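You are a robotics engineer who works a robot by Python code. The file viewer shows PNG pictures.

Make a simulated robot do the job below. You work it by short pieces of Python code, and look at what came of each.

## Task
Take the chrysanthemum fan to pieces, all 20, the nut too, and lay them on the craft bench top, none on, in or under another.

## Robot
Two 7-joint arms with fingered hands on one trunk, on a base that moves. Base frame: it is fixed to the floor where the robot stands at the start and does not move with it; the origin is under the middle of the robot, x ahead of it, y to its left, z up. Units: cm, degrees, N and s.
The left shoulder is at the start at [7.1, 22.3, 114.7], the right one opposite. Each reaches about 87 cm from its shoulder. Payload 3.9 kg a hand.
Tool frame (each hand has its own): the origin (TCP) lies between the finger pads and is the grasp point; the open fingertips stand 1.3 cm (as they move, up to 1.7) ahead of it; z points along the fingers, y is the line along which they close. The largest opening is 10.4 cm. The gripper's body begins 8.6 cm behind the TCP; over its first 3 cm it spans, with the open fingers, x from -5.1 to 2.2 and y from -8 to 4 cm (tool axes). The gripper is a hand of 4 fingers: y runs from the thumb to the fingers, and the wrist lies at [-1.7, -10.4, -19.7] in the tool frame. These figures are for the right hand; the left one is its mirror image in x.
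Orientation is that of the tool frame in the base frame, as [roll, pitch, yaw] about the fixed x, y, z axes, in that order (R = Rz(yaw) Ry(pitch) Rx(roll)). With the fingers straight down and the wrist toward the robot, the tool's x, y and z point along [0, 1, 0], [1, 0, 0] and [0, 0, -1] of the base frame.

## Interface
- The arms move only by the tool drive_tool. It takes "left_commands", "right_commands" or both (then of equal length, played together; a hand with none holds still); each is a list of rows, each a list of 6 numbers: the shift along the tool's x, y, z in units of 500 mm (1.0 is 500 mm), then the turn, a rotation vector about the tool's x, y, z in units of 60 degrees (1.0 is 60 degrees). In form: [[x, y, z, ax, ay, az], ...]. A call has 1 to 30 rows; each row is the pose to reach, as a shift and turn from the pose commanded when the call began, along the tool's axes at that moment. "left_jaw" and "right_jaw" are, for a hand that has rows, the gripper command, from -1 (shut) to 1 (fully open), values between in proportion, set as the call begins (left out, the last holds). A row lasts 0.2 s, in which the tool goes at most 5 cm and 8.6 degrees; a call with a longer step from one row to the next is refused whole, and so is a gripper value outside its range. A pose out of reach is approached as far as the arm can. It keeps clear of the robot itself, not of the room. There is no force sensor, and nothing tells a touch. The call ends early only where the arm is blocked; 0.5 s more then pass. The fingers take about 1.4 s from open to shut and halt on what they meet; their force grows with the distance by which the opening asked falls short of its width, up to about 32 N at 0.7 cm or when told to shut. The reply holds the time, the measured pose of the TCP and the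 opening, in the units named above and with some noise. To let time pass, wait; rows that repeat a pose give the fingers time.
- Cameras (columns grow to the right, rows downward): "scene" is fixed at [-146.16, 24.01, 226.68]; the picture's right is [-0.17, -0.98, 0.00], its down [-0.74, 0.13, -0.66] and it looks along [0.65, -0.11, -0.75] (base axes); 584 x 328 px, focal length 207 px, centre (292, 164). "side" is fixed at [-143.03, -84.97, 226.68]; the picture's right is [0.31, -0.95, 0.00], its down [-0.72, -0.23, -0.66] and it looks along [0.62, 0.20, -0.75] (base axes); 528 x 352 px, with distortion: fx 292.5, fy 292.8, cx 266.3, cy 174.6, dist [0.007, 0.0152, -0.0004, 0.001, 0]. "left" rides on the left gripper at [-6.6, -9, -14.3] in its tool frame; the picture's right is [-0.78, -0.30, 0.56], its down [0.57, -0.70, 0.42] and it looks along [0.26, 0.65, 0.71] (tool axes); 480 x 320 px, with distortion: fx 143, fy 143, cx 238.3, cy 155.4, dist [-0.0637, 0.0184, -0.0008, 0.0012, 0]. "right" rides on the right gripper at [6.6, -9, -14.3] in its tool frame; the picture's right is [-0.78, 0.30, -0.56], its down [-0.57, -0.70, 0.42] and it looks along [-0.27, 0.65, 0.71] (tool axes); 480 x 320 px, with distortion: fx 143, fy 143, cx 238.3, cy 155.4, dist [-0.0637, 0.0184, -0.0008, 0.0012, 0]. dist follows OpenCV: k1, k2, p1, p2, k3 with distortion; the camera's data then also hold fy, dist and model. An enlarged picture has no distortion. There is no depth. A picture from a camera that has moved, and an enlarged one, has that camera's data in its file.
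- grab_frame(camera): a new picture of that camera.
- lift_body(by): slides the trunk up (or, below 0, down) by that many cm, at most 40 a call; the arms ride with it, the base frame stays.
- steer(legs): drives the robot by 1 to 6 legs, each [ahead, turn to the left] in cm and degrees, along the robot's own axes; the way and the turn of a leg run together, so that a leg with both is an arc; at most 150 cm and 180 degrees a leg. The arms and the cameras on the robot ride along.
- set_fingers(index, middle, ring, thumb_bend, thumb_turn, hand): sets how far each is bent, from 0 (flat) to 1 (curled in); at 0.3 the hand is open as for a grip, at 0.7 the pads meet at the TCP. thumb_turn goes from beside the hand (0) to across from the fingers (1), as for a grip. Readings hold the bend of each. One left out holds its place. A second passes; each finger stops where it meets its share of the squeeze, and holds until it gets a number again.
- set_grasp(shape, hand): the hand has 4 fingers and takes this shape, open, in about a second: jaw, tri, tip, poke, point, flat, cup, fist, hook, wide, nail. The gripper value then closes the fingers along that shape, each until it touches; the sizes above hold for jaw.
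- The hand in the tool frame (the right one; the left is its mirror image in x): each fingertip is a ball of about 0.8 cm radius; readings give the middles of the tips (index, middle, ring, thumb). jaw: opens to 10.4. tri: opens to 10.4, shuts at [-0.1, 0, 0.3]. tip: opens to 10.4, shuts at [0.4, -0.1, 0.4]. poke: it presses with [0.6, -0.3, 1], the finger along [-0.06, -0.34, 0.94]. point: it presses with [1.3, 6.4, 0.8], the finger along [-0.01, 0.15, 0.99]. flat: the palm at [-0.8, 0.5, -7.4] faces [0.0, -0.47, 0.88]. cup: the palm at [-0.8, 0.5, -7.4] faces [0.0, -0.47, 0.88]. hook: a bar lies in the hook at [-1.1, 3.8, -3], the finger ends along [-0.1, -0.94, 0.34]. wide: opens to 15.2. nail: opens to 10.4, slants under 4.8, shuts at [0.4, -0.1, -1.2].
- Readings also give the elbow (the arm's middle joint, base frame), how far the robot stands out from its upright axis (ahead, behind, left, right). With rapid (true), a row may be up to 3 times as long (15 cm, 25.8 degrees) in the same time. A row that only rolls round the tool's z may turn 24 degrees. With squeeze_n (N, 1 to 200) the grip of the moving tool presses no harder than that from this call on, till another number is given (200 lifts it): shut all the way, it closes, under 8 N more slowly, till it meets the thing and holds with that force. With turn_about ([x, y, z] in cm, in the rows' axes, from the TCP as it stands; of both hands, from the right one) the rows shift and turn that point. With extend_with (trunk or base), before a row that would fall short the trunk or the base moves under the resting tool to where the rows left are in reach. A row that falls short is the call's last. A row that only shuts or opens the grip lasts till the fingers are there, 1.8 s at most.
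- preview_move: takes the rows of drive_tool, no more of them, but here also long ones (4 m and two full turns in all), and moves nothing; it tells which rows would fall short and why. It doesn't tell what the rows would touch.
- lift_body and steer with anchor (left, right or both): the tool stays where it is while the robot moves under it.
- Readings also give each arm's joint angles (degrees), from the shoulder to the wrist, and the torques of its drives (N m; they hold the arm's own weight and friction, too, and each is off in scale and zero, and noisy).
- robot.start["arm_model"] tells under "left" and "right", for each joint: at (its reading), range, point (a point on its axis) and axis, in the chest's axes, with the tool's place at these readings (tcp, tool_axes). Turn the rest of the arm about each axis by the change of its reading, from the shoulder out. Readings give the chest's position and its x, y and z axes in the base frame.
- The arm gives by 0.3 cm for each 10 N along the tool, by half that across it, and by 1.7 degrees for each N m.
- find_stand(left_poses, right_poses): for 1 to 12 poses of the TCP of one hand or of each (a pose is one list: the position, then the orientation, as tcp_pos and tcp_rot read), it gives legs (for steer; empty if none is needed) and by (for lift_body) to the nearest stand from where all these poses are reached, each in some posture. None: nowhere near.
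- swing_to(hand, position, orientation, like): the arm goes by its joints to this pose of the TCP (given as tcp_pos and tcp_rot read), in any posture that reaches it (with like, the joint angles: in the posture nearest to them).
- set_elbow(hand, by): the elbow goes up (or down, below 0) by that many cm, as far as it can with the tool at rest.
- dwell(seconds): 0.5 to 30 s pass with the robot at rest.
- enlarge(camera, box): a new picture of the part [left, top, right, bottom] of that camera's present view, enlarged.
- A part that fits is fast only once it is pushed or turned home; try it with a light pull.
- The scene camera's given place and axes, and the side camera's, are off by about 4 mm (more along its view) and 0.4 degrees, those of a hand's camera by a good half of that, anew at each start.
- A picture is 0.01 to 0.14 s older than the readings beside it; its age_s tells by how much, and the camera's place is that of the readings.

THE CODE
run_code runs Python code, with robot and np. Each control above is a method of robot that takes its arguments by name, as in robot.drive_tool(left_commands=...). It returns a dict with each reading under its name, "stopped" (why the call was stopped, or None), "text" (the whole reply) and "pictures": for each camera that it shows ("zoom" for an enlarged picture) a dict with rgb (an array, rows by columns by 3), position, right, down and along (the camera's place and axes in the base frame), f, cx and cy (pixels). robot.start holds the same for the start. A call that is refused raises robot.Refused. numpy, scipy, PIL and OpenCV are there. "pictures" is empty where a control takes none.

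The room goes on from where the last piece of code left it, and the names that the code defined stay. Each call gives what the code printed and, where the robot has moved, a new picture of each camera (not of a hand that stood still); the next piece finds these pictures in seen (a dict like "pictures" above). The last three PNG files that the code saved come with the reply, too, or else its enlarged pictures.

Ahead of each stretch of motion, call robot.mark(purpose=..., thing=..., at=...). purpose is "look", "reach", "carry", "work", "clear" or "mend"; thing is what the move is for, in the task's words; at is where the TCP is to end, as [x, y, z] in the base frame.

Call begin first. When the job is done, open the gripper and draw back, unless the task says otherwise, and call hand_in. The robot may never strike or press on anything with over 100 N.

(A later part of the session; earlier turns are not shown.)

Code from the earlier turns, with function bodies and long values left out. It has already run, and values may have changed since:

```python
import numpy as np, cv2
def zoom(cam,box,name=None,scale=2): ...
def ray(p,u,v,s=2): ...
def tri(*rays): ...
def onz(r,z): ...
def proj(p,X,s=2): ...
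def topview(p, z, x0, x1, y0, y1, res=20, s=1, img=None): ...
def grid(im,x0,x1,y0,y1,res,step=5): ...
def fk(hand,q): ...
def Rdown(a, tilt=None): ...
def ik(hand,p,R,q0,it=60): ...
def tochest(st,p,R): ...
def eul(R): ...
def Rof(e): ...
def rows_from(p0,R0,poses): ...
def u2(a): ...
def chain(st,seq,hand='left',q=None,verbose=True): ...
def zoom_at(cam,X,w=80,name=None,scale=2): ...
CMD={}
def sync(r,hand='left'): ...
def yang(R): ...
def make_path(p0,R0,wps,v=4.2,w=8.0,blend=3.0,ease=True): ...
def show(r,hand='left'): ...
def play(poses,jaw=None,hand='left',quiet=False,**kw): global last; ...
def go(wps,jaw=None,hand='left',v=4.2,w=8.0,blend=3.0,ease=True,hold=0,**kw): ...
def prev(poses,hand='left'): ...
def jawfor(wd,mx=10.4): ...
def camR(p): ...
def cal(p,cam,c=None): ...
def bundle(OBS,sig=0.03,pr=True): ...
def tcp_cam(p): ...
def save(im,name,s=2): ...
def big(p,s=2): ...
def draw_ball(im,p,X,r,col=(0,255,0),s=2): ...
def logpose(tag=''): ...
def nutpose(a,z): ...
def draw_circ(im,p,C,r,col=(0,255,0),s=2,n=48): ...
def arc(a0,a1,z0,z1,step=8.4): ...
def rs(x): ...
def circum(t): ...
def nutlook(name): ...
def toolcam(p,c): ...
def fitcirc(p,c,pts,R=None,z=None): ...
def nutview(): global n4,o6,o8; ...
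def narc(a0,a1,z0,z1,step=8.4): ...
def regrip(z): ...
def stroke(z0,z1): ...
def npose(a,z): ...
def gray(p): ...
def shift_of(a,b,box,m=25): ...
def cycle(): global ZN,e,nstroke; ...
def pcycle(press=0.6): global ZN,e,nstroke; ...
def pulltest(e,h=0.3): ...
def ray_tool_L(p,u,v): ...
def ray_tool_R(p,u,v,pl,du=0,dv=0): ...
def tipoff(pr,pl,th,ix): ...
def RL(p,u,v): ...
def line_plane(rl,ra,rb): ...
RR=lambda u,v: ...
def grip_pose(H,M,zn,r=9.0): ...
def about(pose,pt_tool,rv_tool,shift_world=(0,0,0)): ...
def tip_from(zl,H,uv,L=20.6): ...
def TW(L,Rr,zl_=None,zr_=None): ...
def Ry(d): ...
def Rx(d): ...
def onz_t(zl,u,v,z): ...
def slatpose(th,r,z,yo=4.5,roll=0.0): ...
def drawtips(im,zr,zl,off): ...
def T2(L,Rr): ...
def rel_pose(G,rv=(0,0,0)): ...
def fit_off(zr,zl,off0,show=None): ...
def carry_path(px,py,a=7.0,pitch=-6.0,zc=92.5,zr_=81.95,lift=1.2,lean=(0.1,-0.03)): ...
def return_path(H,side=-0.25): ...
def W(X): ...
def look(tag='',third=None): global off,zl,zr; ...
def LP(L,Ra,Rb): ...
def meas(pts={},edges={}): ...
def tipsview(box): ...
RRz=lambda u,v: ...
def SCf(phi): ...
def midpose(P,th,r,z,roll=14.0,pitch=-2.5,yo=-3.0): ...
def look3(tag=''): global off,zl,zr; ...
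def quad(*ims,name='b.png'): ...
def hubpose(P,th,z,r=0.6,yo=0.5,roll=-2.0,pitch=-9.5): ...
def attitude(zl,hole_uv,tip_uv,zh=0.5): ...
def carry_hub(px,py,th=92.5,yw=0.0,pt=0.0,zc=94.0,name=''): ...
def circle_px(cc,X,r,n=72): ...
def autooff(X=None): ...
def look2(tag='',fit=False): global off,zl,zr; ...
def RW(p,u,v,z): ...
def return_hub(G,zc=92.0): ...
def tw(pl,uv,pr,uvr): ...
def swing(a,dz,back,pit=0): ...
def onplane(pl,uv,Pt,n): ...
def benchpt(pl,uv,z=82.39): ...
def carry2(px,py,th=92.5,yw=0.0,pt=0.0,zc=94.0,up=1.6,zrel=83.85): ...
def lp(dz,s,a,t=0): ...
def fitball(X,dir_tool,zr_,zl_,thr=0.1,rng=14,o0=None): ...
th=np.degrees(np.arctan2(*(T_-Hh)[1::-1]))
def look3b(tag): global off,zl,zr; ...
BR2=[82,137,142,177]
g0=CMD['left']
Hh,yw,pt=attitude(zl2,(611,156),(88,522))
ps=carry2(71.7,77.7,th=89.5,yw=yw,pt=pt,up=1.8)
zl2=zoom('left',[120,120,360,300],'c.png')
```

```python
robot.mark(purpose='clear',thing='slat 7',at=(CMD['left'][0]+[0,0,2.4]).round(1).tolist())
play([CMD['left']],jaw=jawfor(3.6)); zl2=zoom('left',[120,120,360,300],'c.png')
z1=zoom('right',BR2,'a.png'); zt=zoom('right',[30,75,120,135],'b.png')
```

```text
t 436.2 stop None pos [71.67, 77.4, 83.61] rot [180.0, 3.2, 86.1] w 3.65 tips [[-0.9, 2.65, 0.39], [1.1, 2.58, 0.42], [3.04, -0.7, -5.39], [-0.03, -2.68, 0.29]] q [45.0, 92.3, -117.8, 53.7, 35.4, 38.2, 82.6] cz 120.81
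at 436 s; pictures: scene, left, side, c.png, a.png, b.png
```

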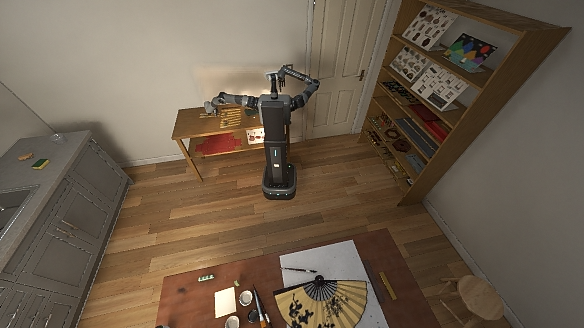

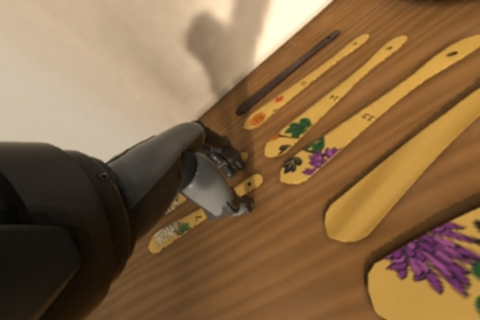

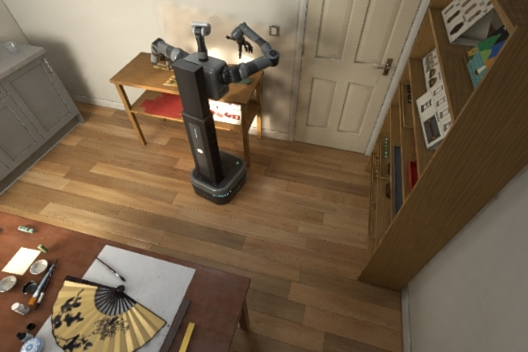

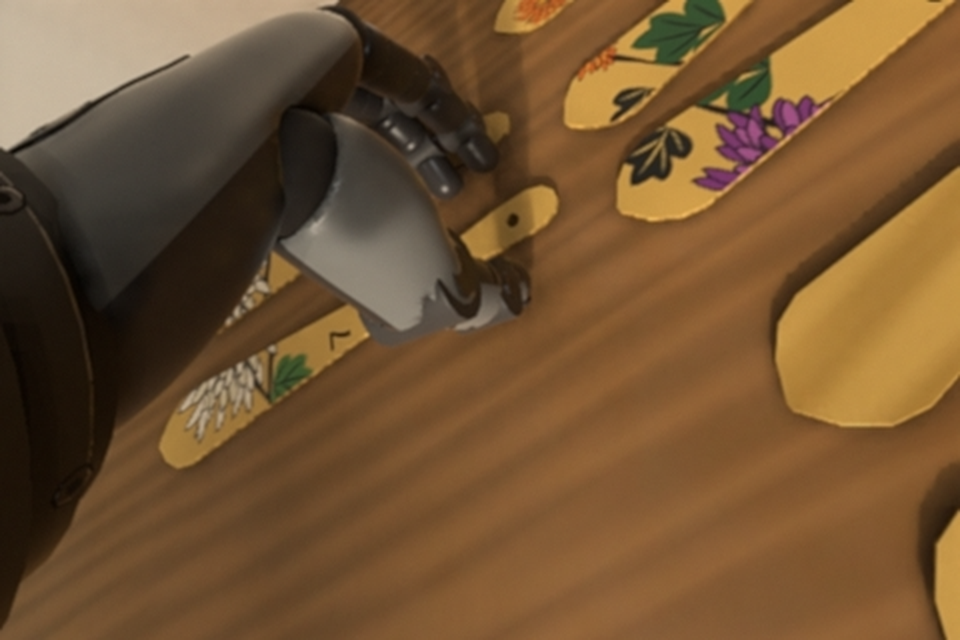

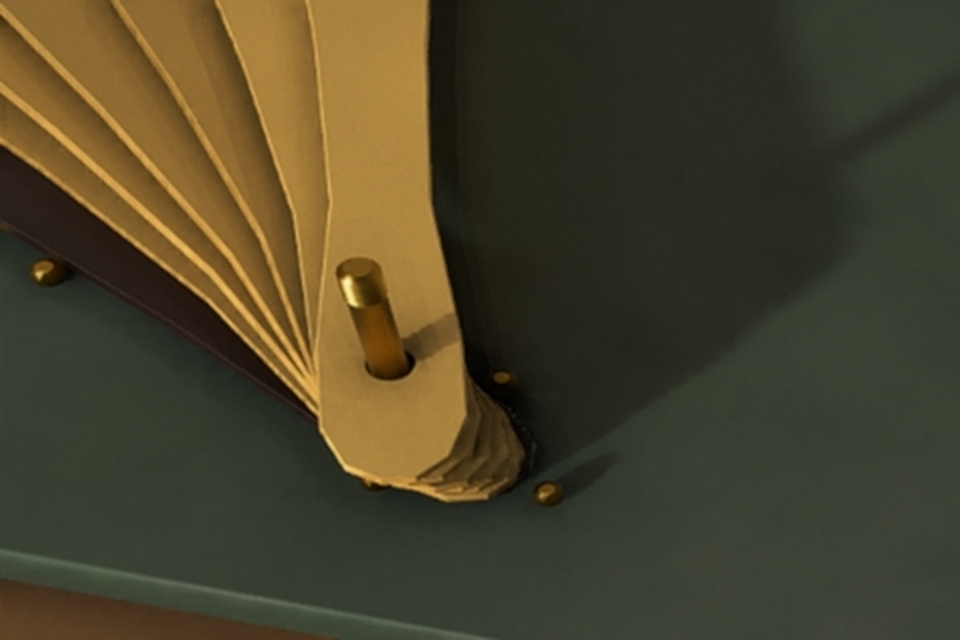

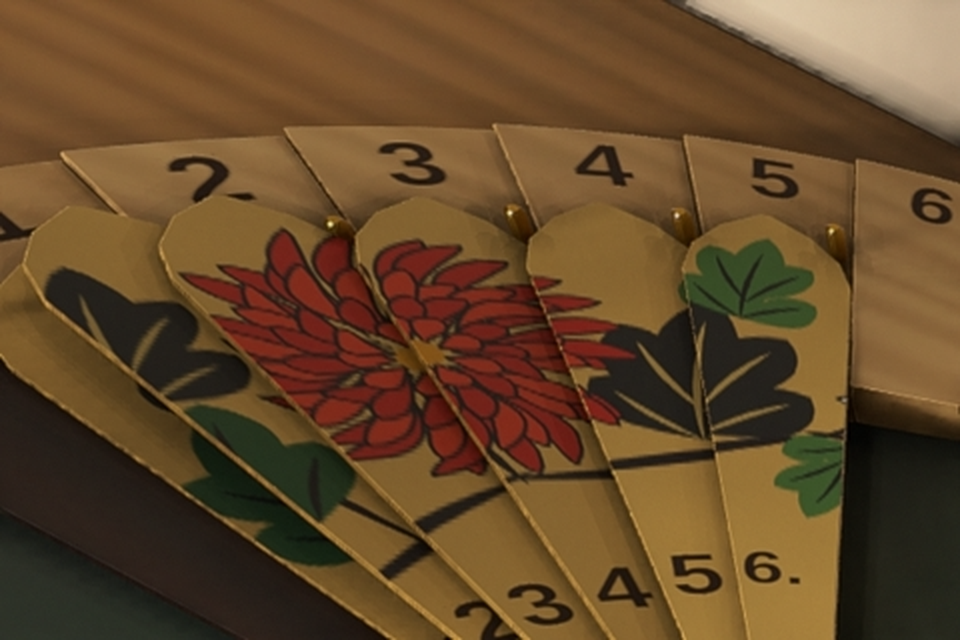

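```python
print(benchpt(zl2,(513,220)),benchpt(zl2,(165,460)))
Hh=RW(z1,389,366,85.4); T_=RW(zt,765,214,85.25); th=np.degrees(np.arctan2(*(T_-Hh)[1::-1])); print(Hh,th,RW(z1,358,267,88.95))
P=Hh[:2]+[-0.14,0.0]; z=85.38
G=hubpose(P,th,z,yo=0); ps=return_hub(G)
robot.mark(purpose='reach',thing='slat 6',at=G[0].round(1).tolist())
play(ps); oT,oI=look3b('s6')
```

```text
[71.4 76.9 82.4] [71.2 97.  82.4]
[72.03 22.28 85.4 ] 32.93117664232003 [72.06 22.28 88.95]
t 441.1 stop None pos [72.19, 22.51, 85.85] rot [178.0, 9.3, 32.6] w 3.67 tips [[-0.9, 2.65, 0.39], [1.1, 2.58, 0.42], [3.04, -0.7, -5.39], [-0.03, -2.68, 0.29]] q [69.9, 79.4, -105.9, 97.4, -31.8, 20.2, 119.0] cz 120.76
s6 cmd [72.48 22.63 85.87] read-cmd [-0.29 -0.12 -0.02] cam-cmd [-0.25 -0.2   0.02] rot [ 0.03  0.03 -0.16]
(np.float64(23.734576074550624), array([-7.,  1.])) (np.float64(28.0), array([-4.,  1.]))
at 441 s; pictures: scene, left, side, c.png, a.png
```

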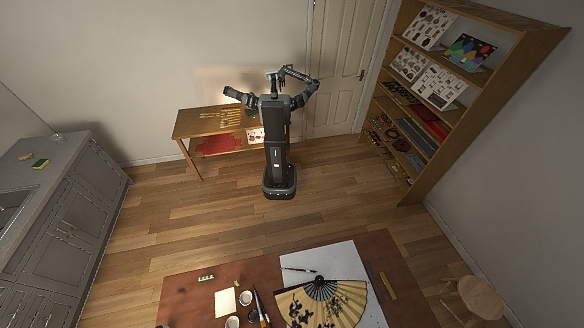

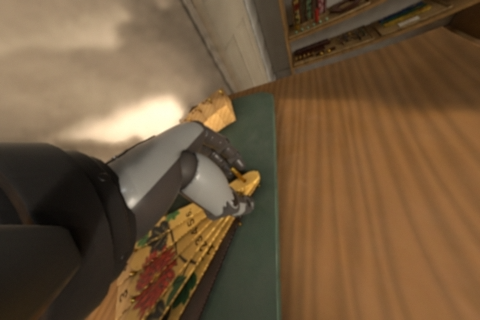

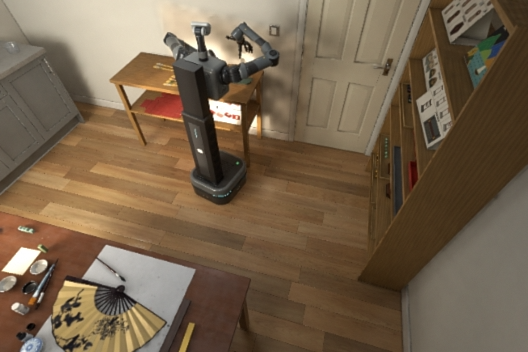

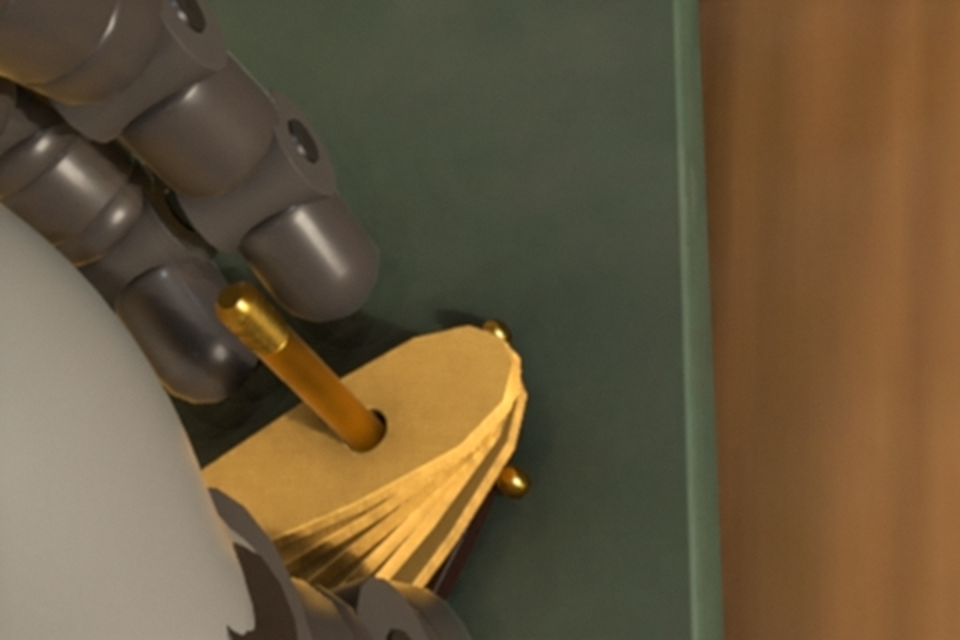

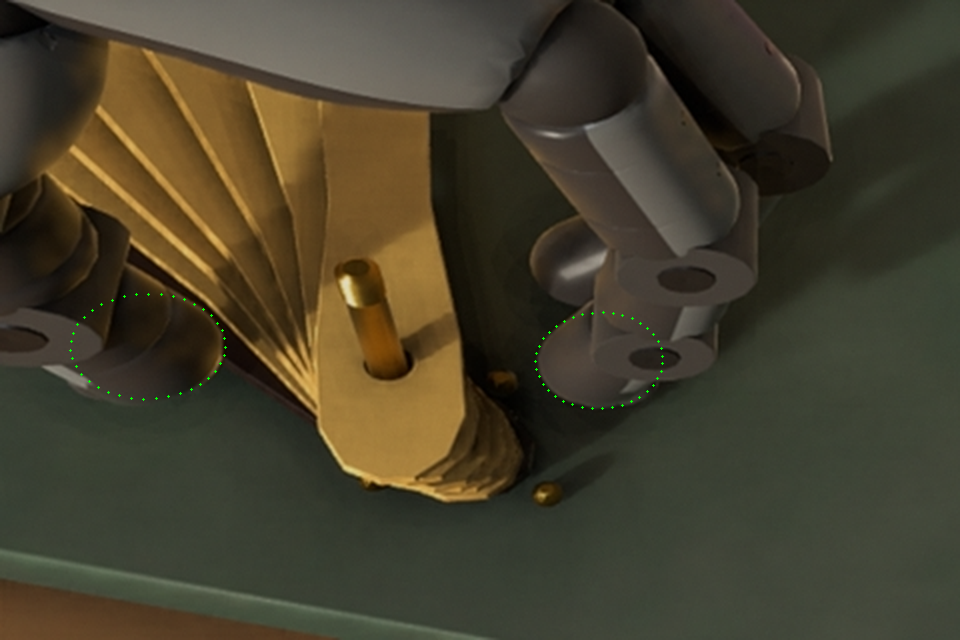

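```python
for o in (oI,oT):
    off=o; m=meas({'hole':((364,430),(388,366)),'top':((232,294),(356,267))})
```

```text
hole [-0.63 -0.01  0.46] [0.02, 0.02] [71.89 22.25 85.52]
top [-1.17  0.11 -2.97] [0.07, 0.07] [71.92 22.27 89.  ]
hole [-0.61  0.02  0.5 ] [0.02, 0.02] [71.92 22.23 85.48]
top [-1.16  0.13 -2.94] [0.07, 0.07] [71.94 22.25 88.97]
at 441 s; pictures: none, as the robot has not moved
```

```python
play([CMD['left']],jaw=-1,squeeze_n=6); look2('s6 shut')
```

```text
t 442.6 stop None pos [72.21, 22.49, 85.87] rot [178.0, 9.3, 32.6] w 1.32 tips [[-0.75, 1.4, 0.49], [1.12, 1.35, 0.39], [2.98, -0.68, -5.55], [-0.01, -1.56, 0.26]] q [70.0, 79.4, -105.9, 97.4, -31.8, 20.2, 119.1] cz 120.76
s6 shut cmd [72.48 22.63 85.87] read-cmd [-0.27 -0.14 -0.  ] cam-cmd [-0.25 -0.2   0.05] rot [ 0.03  0.02 -0.19]
at 443 s; pictures: scene, left, side, a.png, c.png
```

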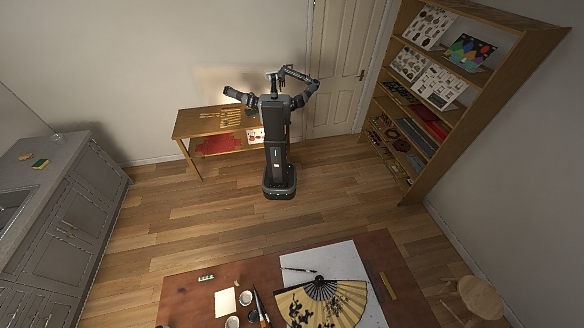

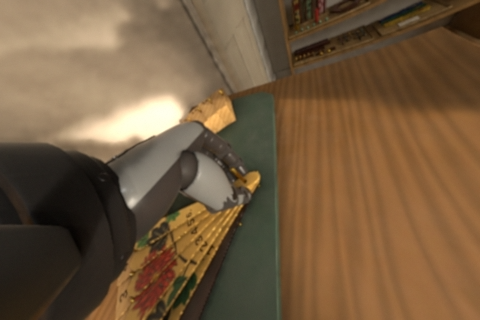

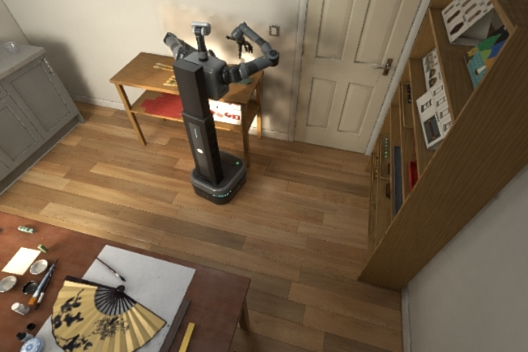

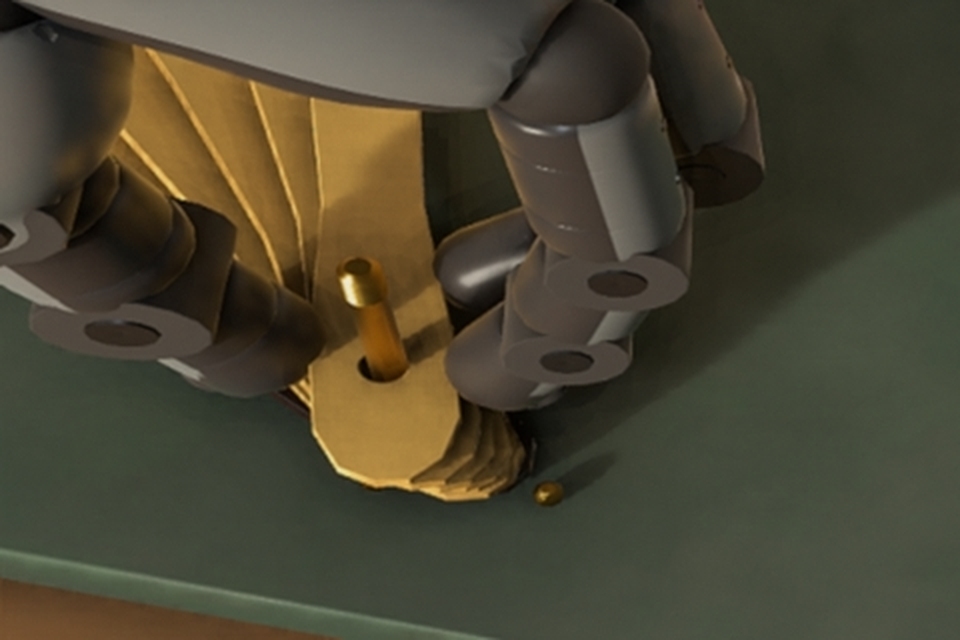

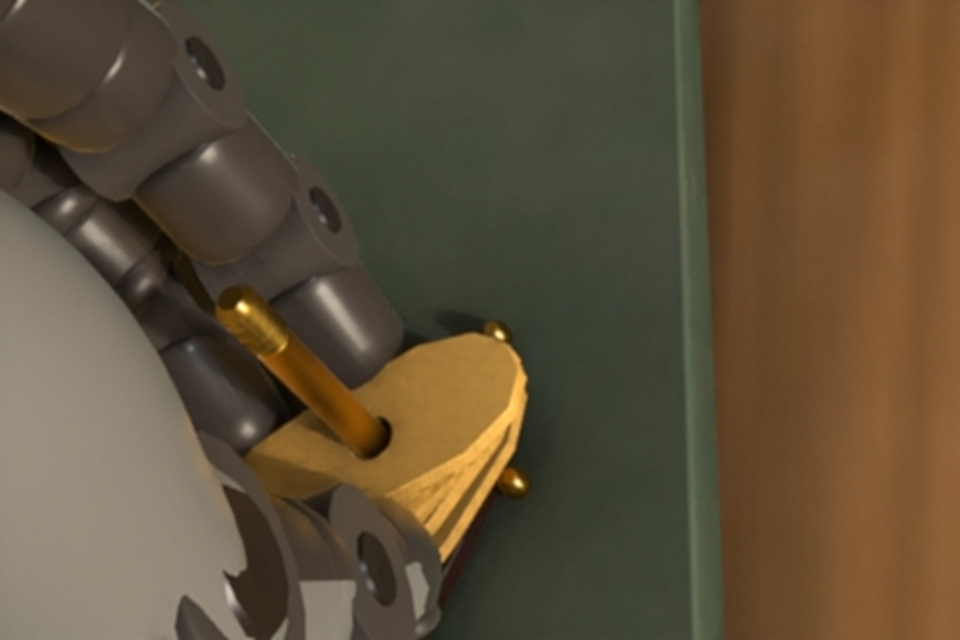

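```python
g0=CMD['left']; e=np.r_[u2(th),0]; ey=np.r_[u2(th-90),0]
ps=[lp(0.2,-0.06,2.5,0.07),lp(0.7,-0.07,5.5,0.12),lp(1.4,0.02,7.5,0.14),lp(2.15,0.1,8.3,0.14)]
robot.mark(purpose='work',thing='slat 6 off the post',at=(g0[0]+[0,0,3.3]).round(1).tolist())
play(ps); look2('s6 up')
```

```text
t 443.9 stop None pos [72.44, 22.36, 87.81] rot [178.1, 1.3, 33.0] w 1.19 tips [[-0.75, 1.4, 0.49], [1.06, 1.24, 0.32], [3.01, -0.51, -6.14], [-0.01, -1.56, 0.26]] q [82.2, 81.2, -116.4, 102.7, -42.7, 13.2, 129.3] cz 120.76
s6 up cmd [72.57 22.53 88.11] read-cmd [-0.13 -0.17 -0.3 ] cam-cmd [-0.05 -0.02 -0.15] rot [-0.02  0.09 -0.17]
at 444 s; pictures: scene, left, side, a.png, c.png
```

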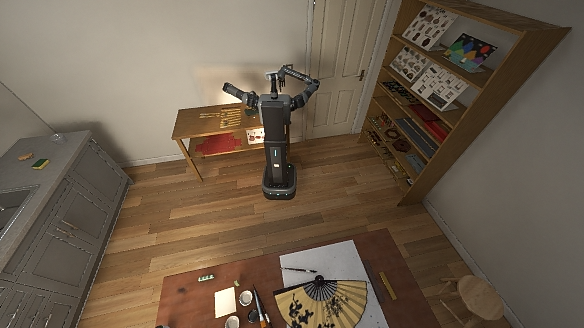

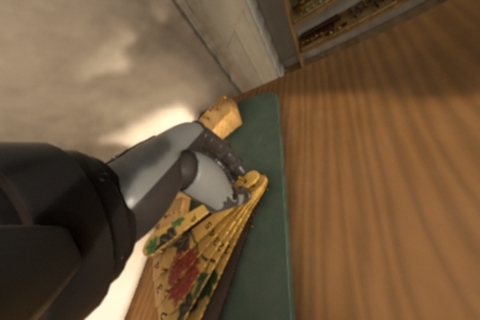

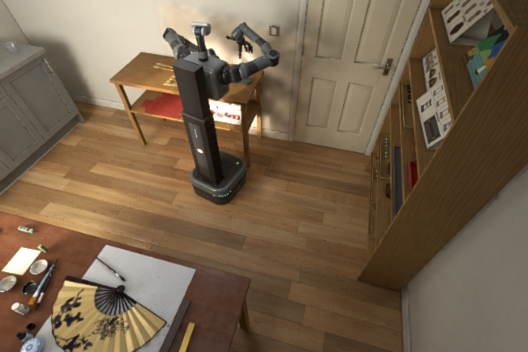

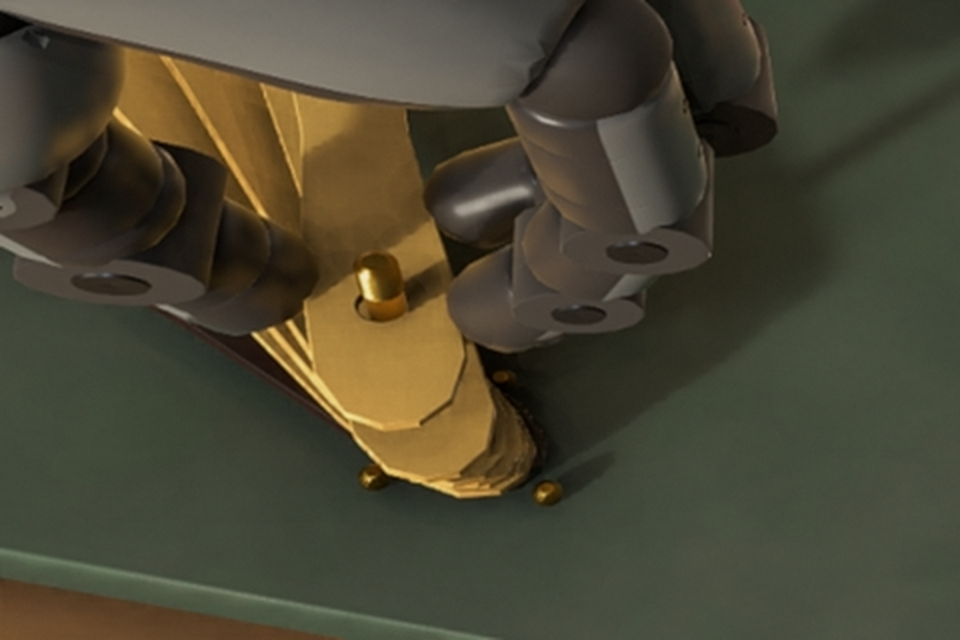

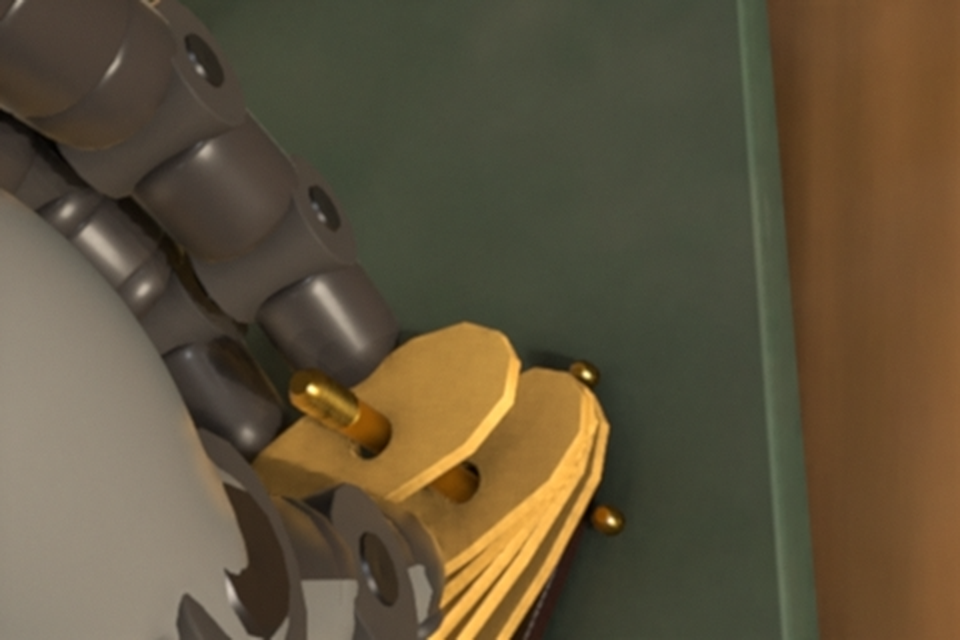

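```python
play([lp(2.35,0.09,8.3,0.18),lp(2.6,0.08,8.3,0.21),lp(2.9,0.08,8.2,0.23),lp(3.3,0.08,8.2,0.23)]); look2('s6 thr'); zl2=zoom('left',[130,150,310,270],'c.png')
```

```text
t 445.1 stop None pos [72.63, 22.34, 89.11] rot [178.1, 1.4, 33.0] w 1.23 tips [[-0.75, 1.4, 0.49], [1.06, 1.24, 0.32], [3.01, -0.51, -6.14], [-0.01, -1.56, 0.26]] q [84.6, 82.1, -117.3, 103.4, -43.3, 14.4, 130.7] cz 120.76
s6 thr cmd [72.6  22.44 89.26] read-cmd [ 0.03 -0.1  -0.15] cam-cmd [ 0.09 -0.07 -0.18] rot [ 0.05  0.05 -0.17]
at 445 s; pictures: scene, left, side, a.png, c.png
```

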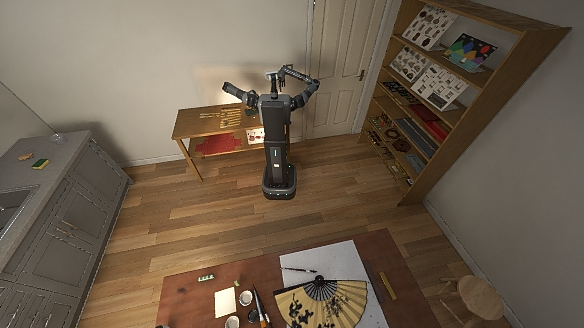

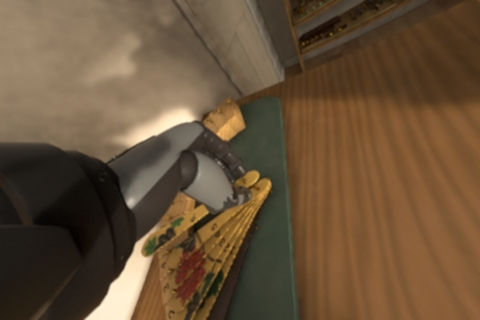

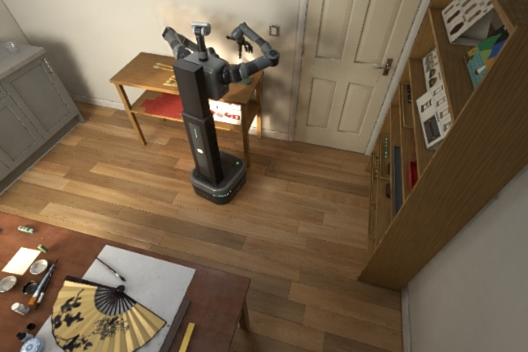

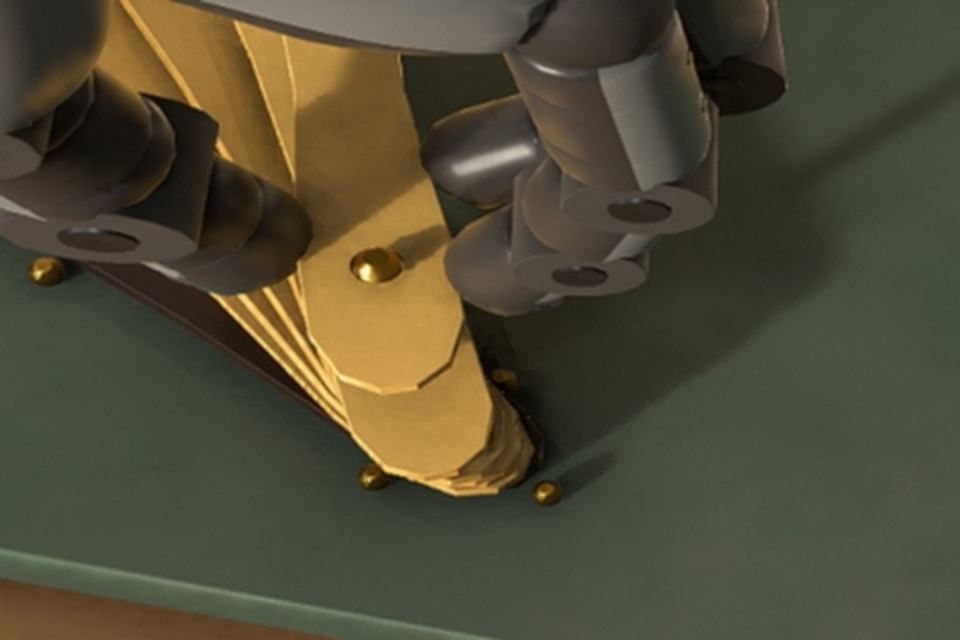

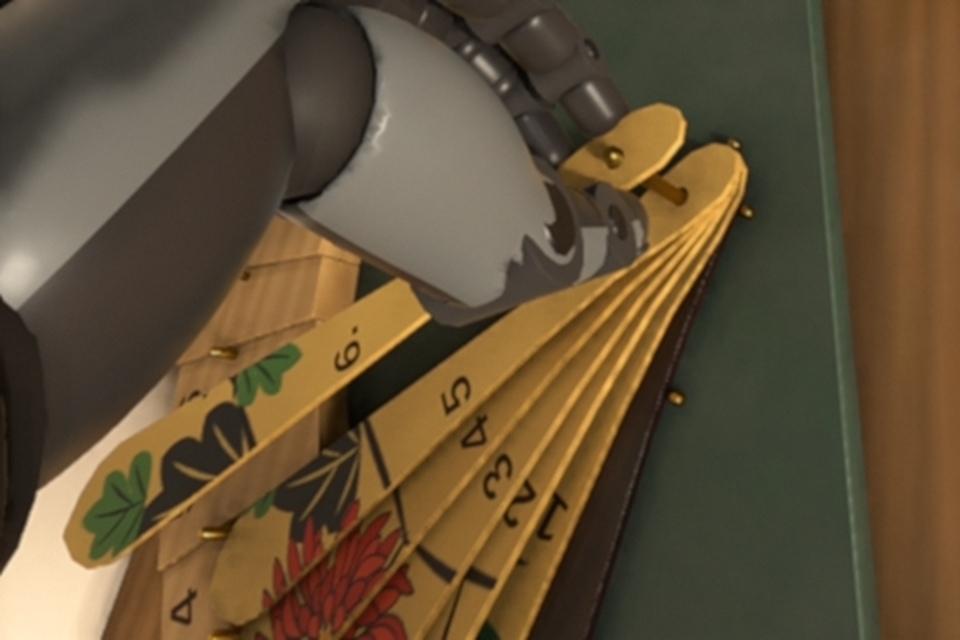

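```python
Hh,yw,pt=attitude(zl2,(613,157),(71,556))
ps=carry2(67.1,77.7,th=91.5,yw=yw,pt=pt,up=1.8)
robot.mark(purpose='carry',thing='slat 6',at=ps[-1][0].round(1).tolist())
play(ps); zl2=zoom('left',[120,120,360,300],'c.png')
```

```text
hole [-0.67 -0.08  0.5 ] tip [19.81 -1.99 -0.54] yaw -5.3 tip down -2.9
21 tip max x 89.3 tip z [89.8 93.  92.9 91.5 90.2 88.7 83.9] [array([0. , 0. , 0.5]), array([-0. ,  0. ,  1.5]), array([-0. ,  0.4,  2.3]), array([-0.3,  2.7,  3.8])]
t 449.6 stop None pos [67.14, 77.45, 83.49] rot [179.7, 4.6, 85.7] w 1.18 tips [[-0.75, 1.4, 0.49], [1.06, 1.24, 0.32], [3.06, -0.57, -6.16], [-0.01, -1.56, 0.26]] q [49.2, 98.6, -125.4, 64.4, 42.4, 38.4, 73.3] cz 120.63
at 450 s; pictures: scene, left, side, c.png
```

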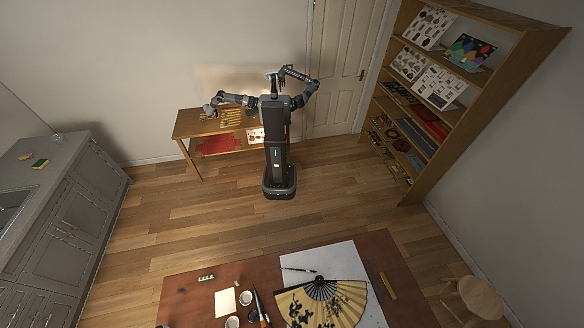

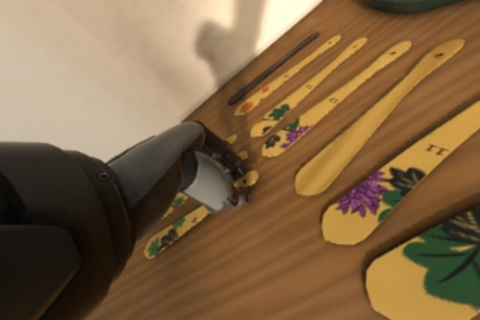

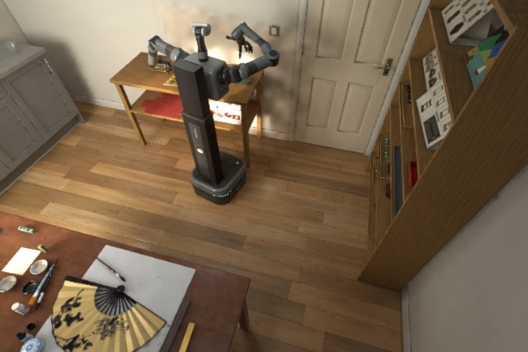

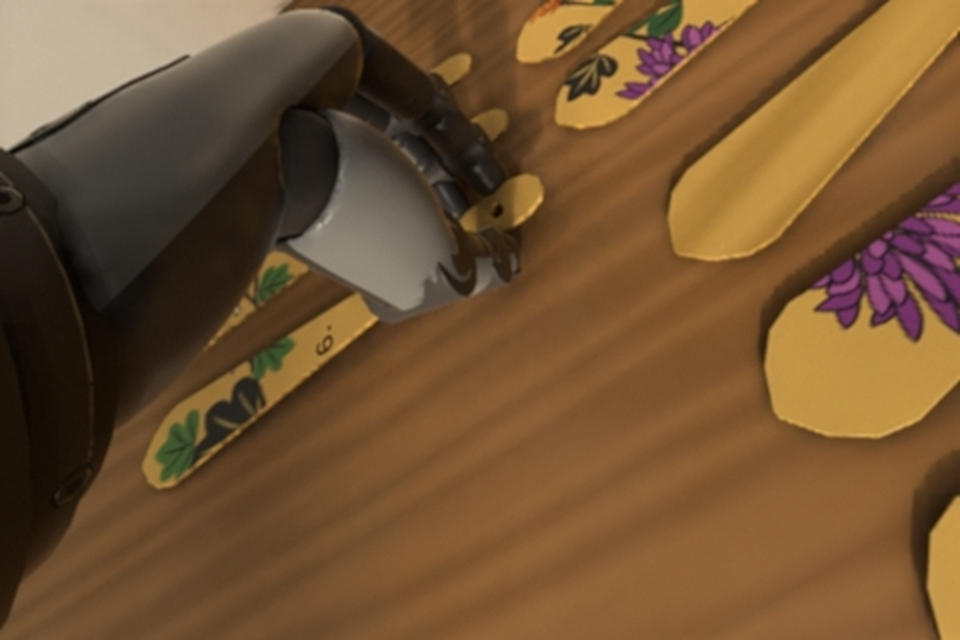

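```python
robot.mark(purpose='clear',thing='slat 6',at=(CMD['left'][0]+[0,0,2.4]).round(1).tolist())
play([CMD['left']],jaw=jawfor(3.6)); zl2=zoom('left',[120,120,360,300],'c.png')
z1=zoom('right',BR2,'a.png'); zt=zoom('right',[15,75,105,135],'b.png')
```

```text
t 451.1 stop None pos [67.12, 77.45, 83.53] rot [179.8, 4.5, 85.7] w 3.31 tips [[-0.9, 2.61, 0.39], [1.12, 2.62, 0.43], [2.97, -0.69, -5.36], [0.0, -2.72, 0.29]] q [49.3, 98.7, -125.4, 64.4, 42.4, 38.3, 73.3] cz 120.63
at 451 s; pictures: scene, left, side, c.png, a.png, b.png
```

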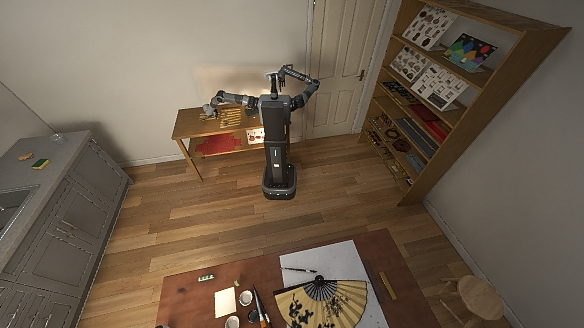

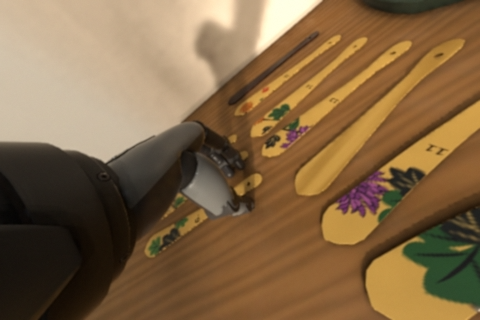

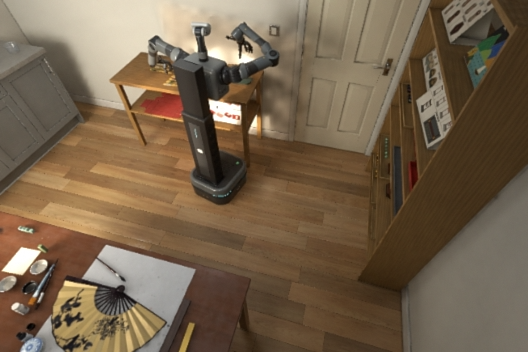

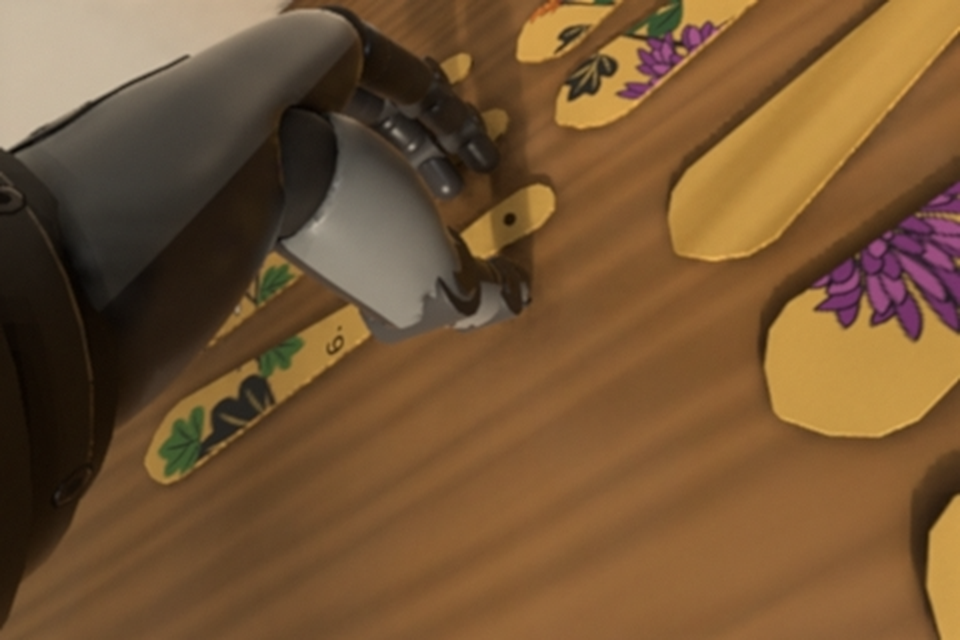

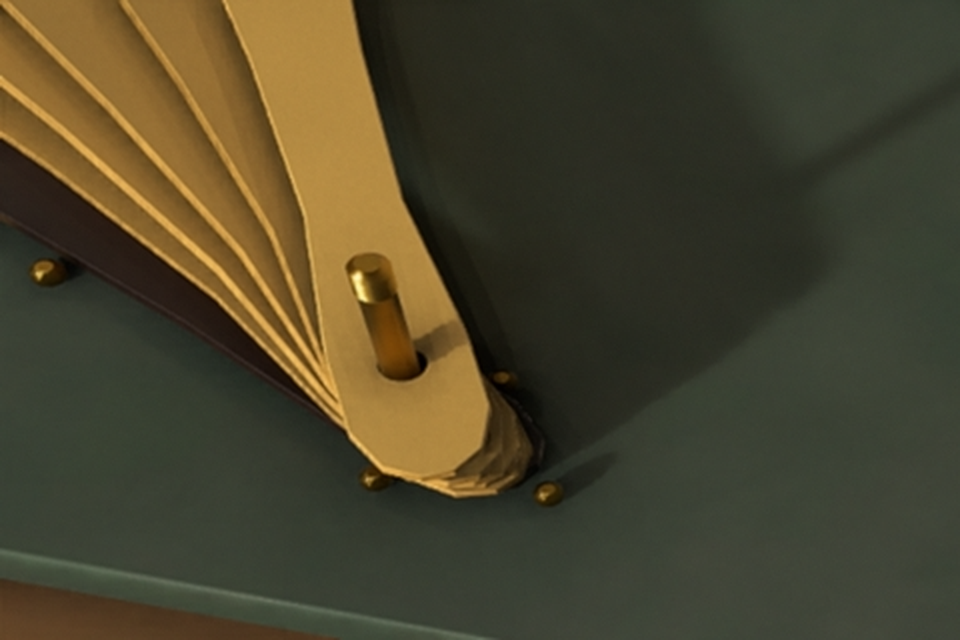

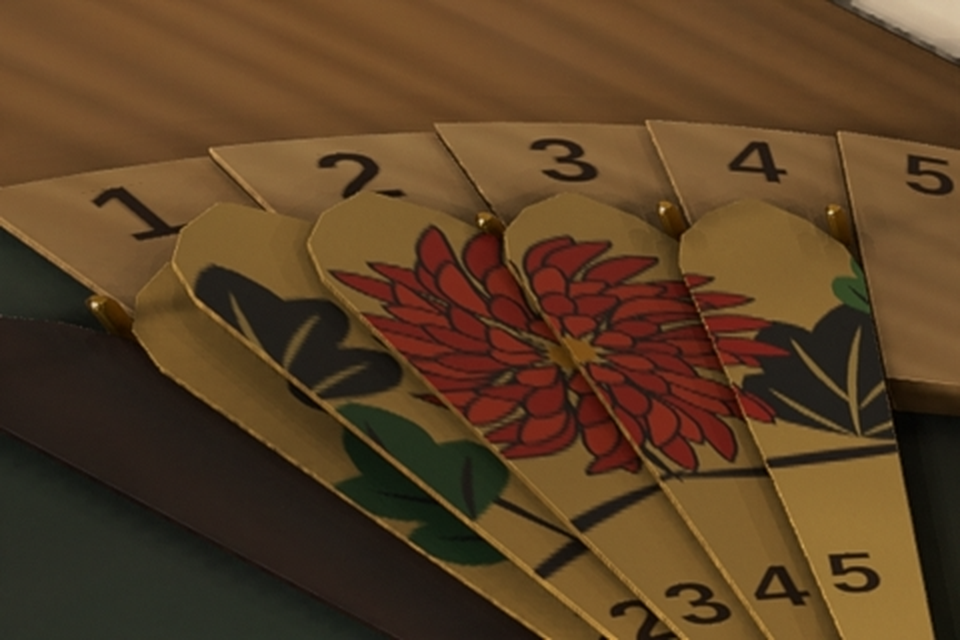

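```python
print(benchpt(zl2,(510,219)),benchpt(zl2,(151,477)))
Hh=RW(z1,402,366,85.2); T_=RW(zt,748,199,85.05); th=np.degrees(np.arctan2(*(T_-Hh)[1::-1])); print(Hh,th,RW(z1,369,262,88.95))
P=Hh[:2]+[-0.12,0.0]; z=85.15
G=hubpose(P,th,z,yo=0); ps=return_hub(G)
robot.mark(purpose='reach',thing='slat 5',at=G[0].round(1).tolist())
play(ps); oT,oI=look3b('s5')
```

```text
[66.9 77.  82.4] [66.2 97.3 82.4]
[72.17 22.2  85.2 ] 42.23073305453577 [72.19 22.21 88.95]
t 455.8 stop None pos [72.56, 22.36, 85.56] rot [177.8, 9.7, 42.2] w 3.34 tips [[-0.9, 2.61, 0.39], [1.12, 2.62, 0.43], [2.97, -0.69, -5.36], [0.0, -2.72, 0.29]] q [68.3, 80.8, -103.4, 99.2, -44.8, 14.8, 138.4] cz 120.63
s5 cmd [72.57 22.64 85.64] read-cmd [-0.01 -0.28 -0.08] cam-cmd [ 0.04 -0.14 -0.02] rot [-0.15 -0.    0.1 ]
(np.float64(22.973436848813424), array([-12.,  11.])) (np.float64(28.0), array([-6., 10.]))
at 456 s; pictures: scene, left, side, c.png, a.png
```

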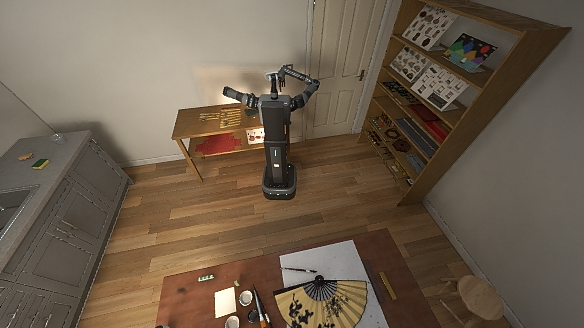

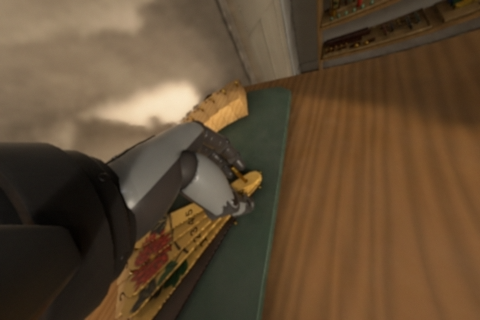

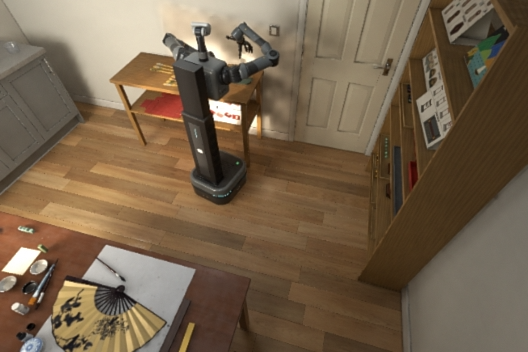

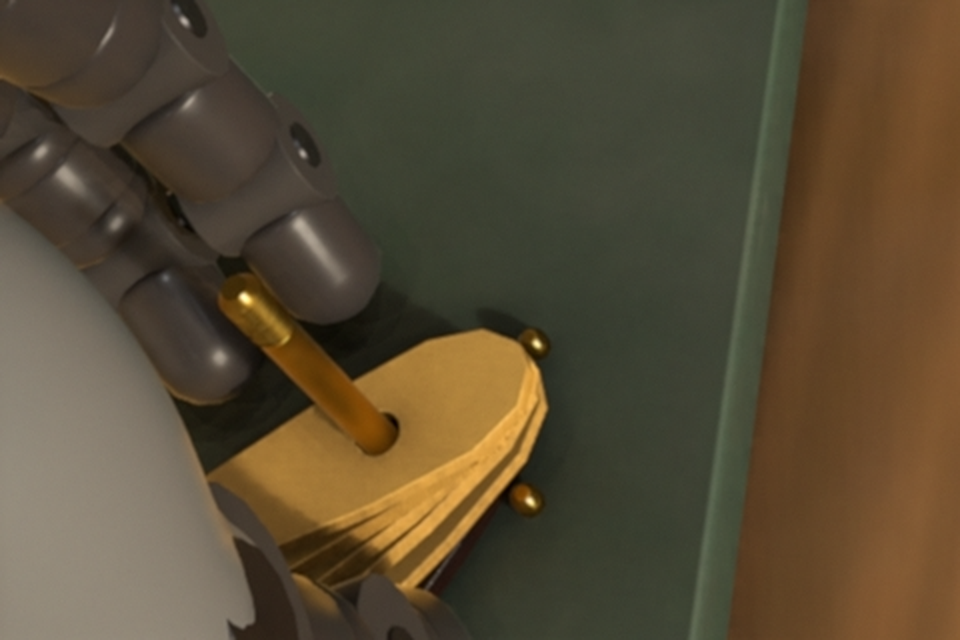

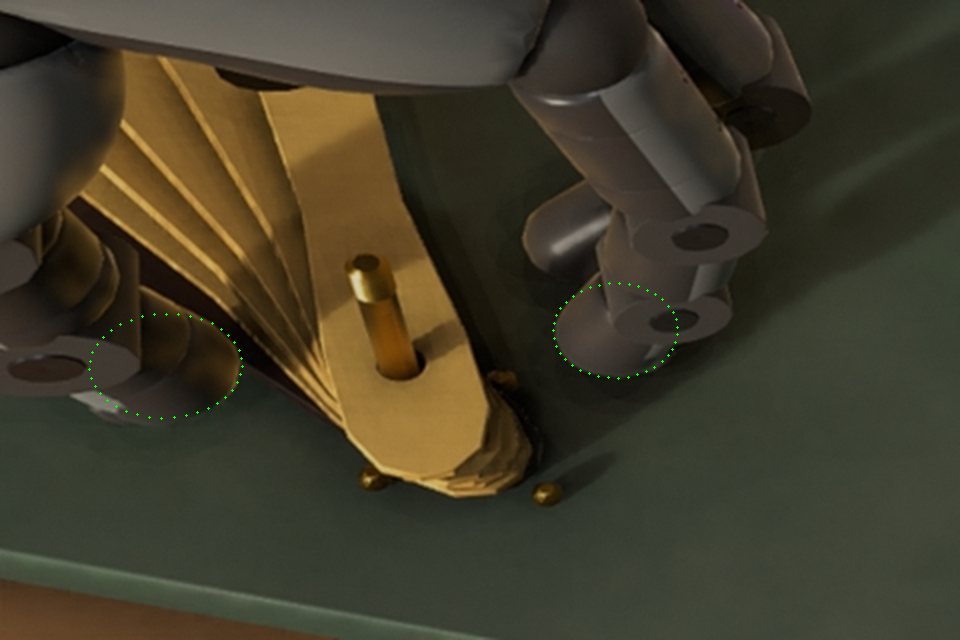

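```python
for o in (oI,oT):
    off=o; m=meas({'hole':((377,434),(401,366)),'top':((235,286),(367,263)),'pinB':((534,342),(545,491)),'pinC':((524,497),(371,476))})
```

```text
hole [-0.75 -0.15  0.46] [0.04, 0.04] [71.88 22.19 85.31]
top [-1.35 -0.01 -3.19] [0.06, 0.06] [71.89 22.19 89.01]
pinB [-2.44  0.99  2.51] [0.06, 0.06] [71.21 19.95 83.61]
pinC [-1.55 -0.96  2.2 ] [0.03, 0.03] [70.57 22.02 83.7 ]
hole [-0.7  -0.08  0.55] [0.05, 0.05] [71.95 22.16 85.21]
top [-1.31  0.05 -3.12] [0.07, 0.07] [71.96 22.16 88.94]
pinB [-2.4   1.06  2.61] [0.08, 0.08] [71.28 19.91 83.5 ]
pinC [-1.51 -0.9   2.31] [0.05, 0.05] [70.63 21.99 83.59]
at 456 s; pictures: none, as the robot has not moved
```

```python
play([CMD['left']],jaw=-1,squeeze_n=6); look2('s5 shut')
```

```text
t 457.1 stop None pos [72.56, 22.36, 85.61] rot [177.8, 9.6, 42.2] w 1.49 tips [[-0.8, 1.37, 0.47], [1.1, 1.22, 0.4], [3.01, -0.63, -5.55], [0.05, -1.66, 0.22]] q [68.4, 80.8, -103.4, 99.3, -44.8, 14.8, 138.5] cz 120.63
s5 shut cmd [72.57 22.64 85.64] read-cmd [-0.01 -0.28 -0.03] cam-cmd [ 0.04 -0.15  0.03] rot [-0.16 -0.02  0.12]
at 457 s; pictures: scene, left, side, a.png, c.png
```

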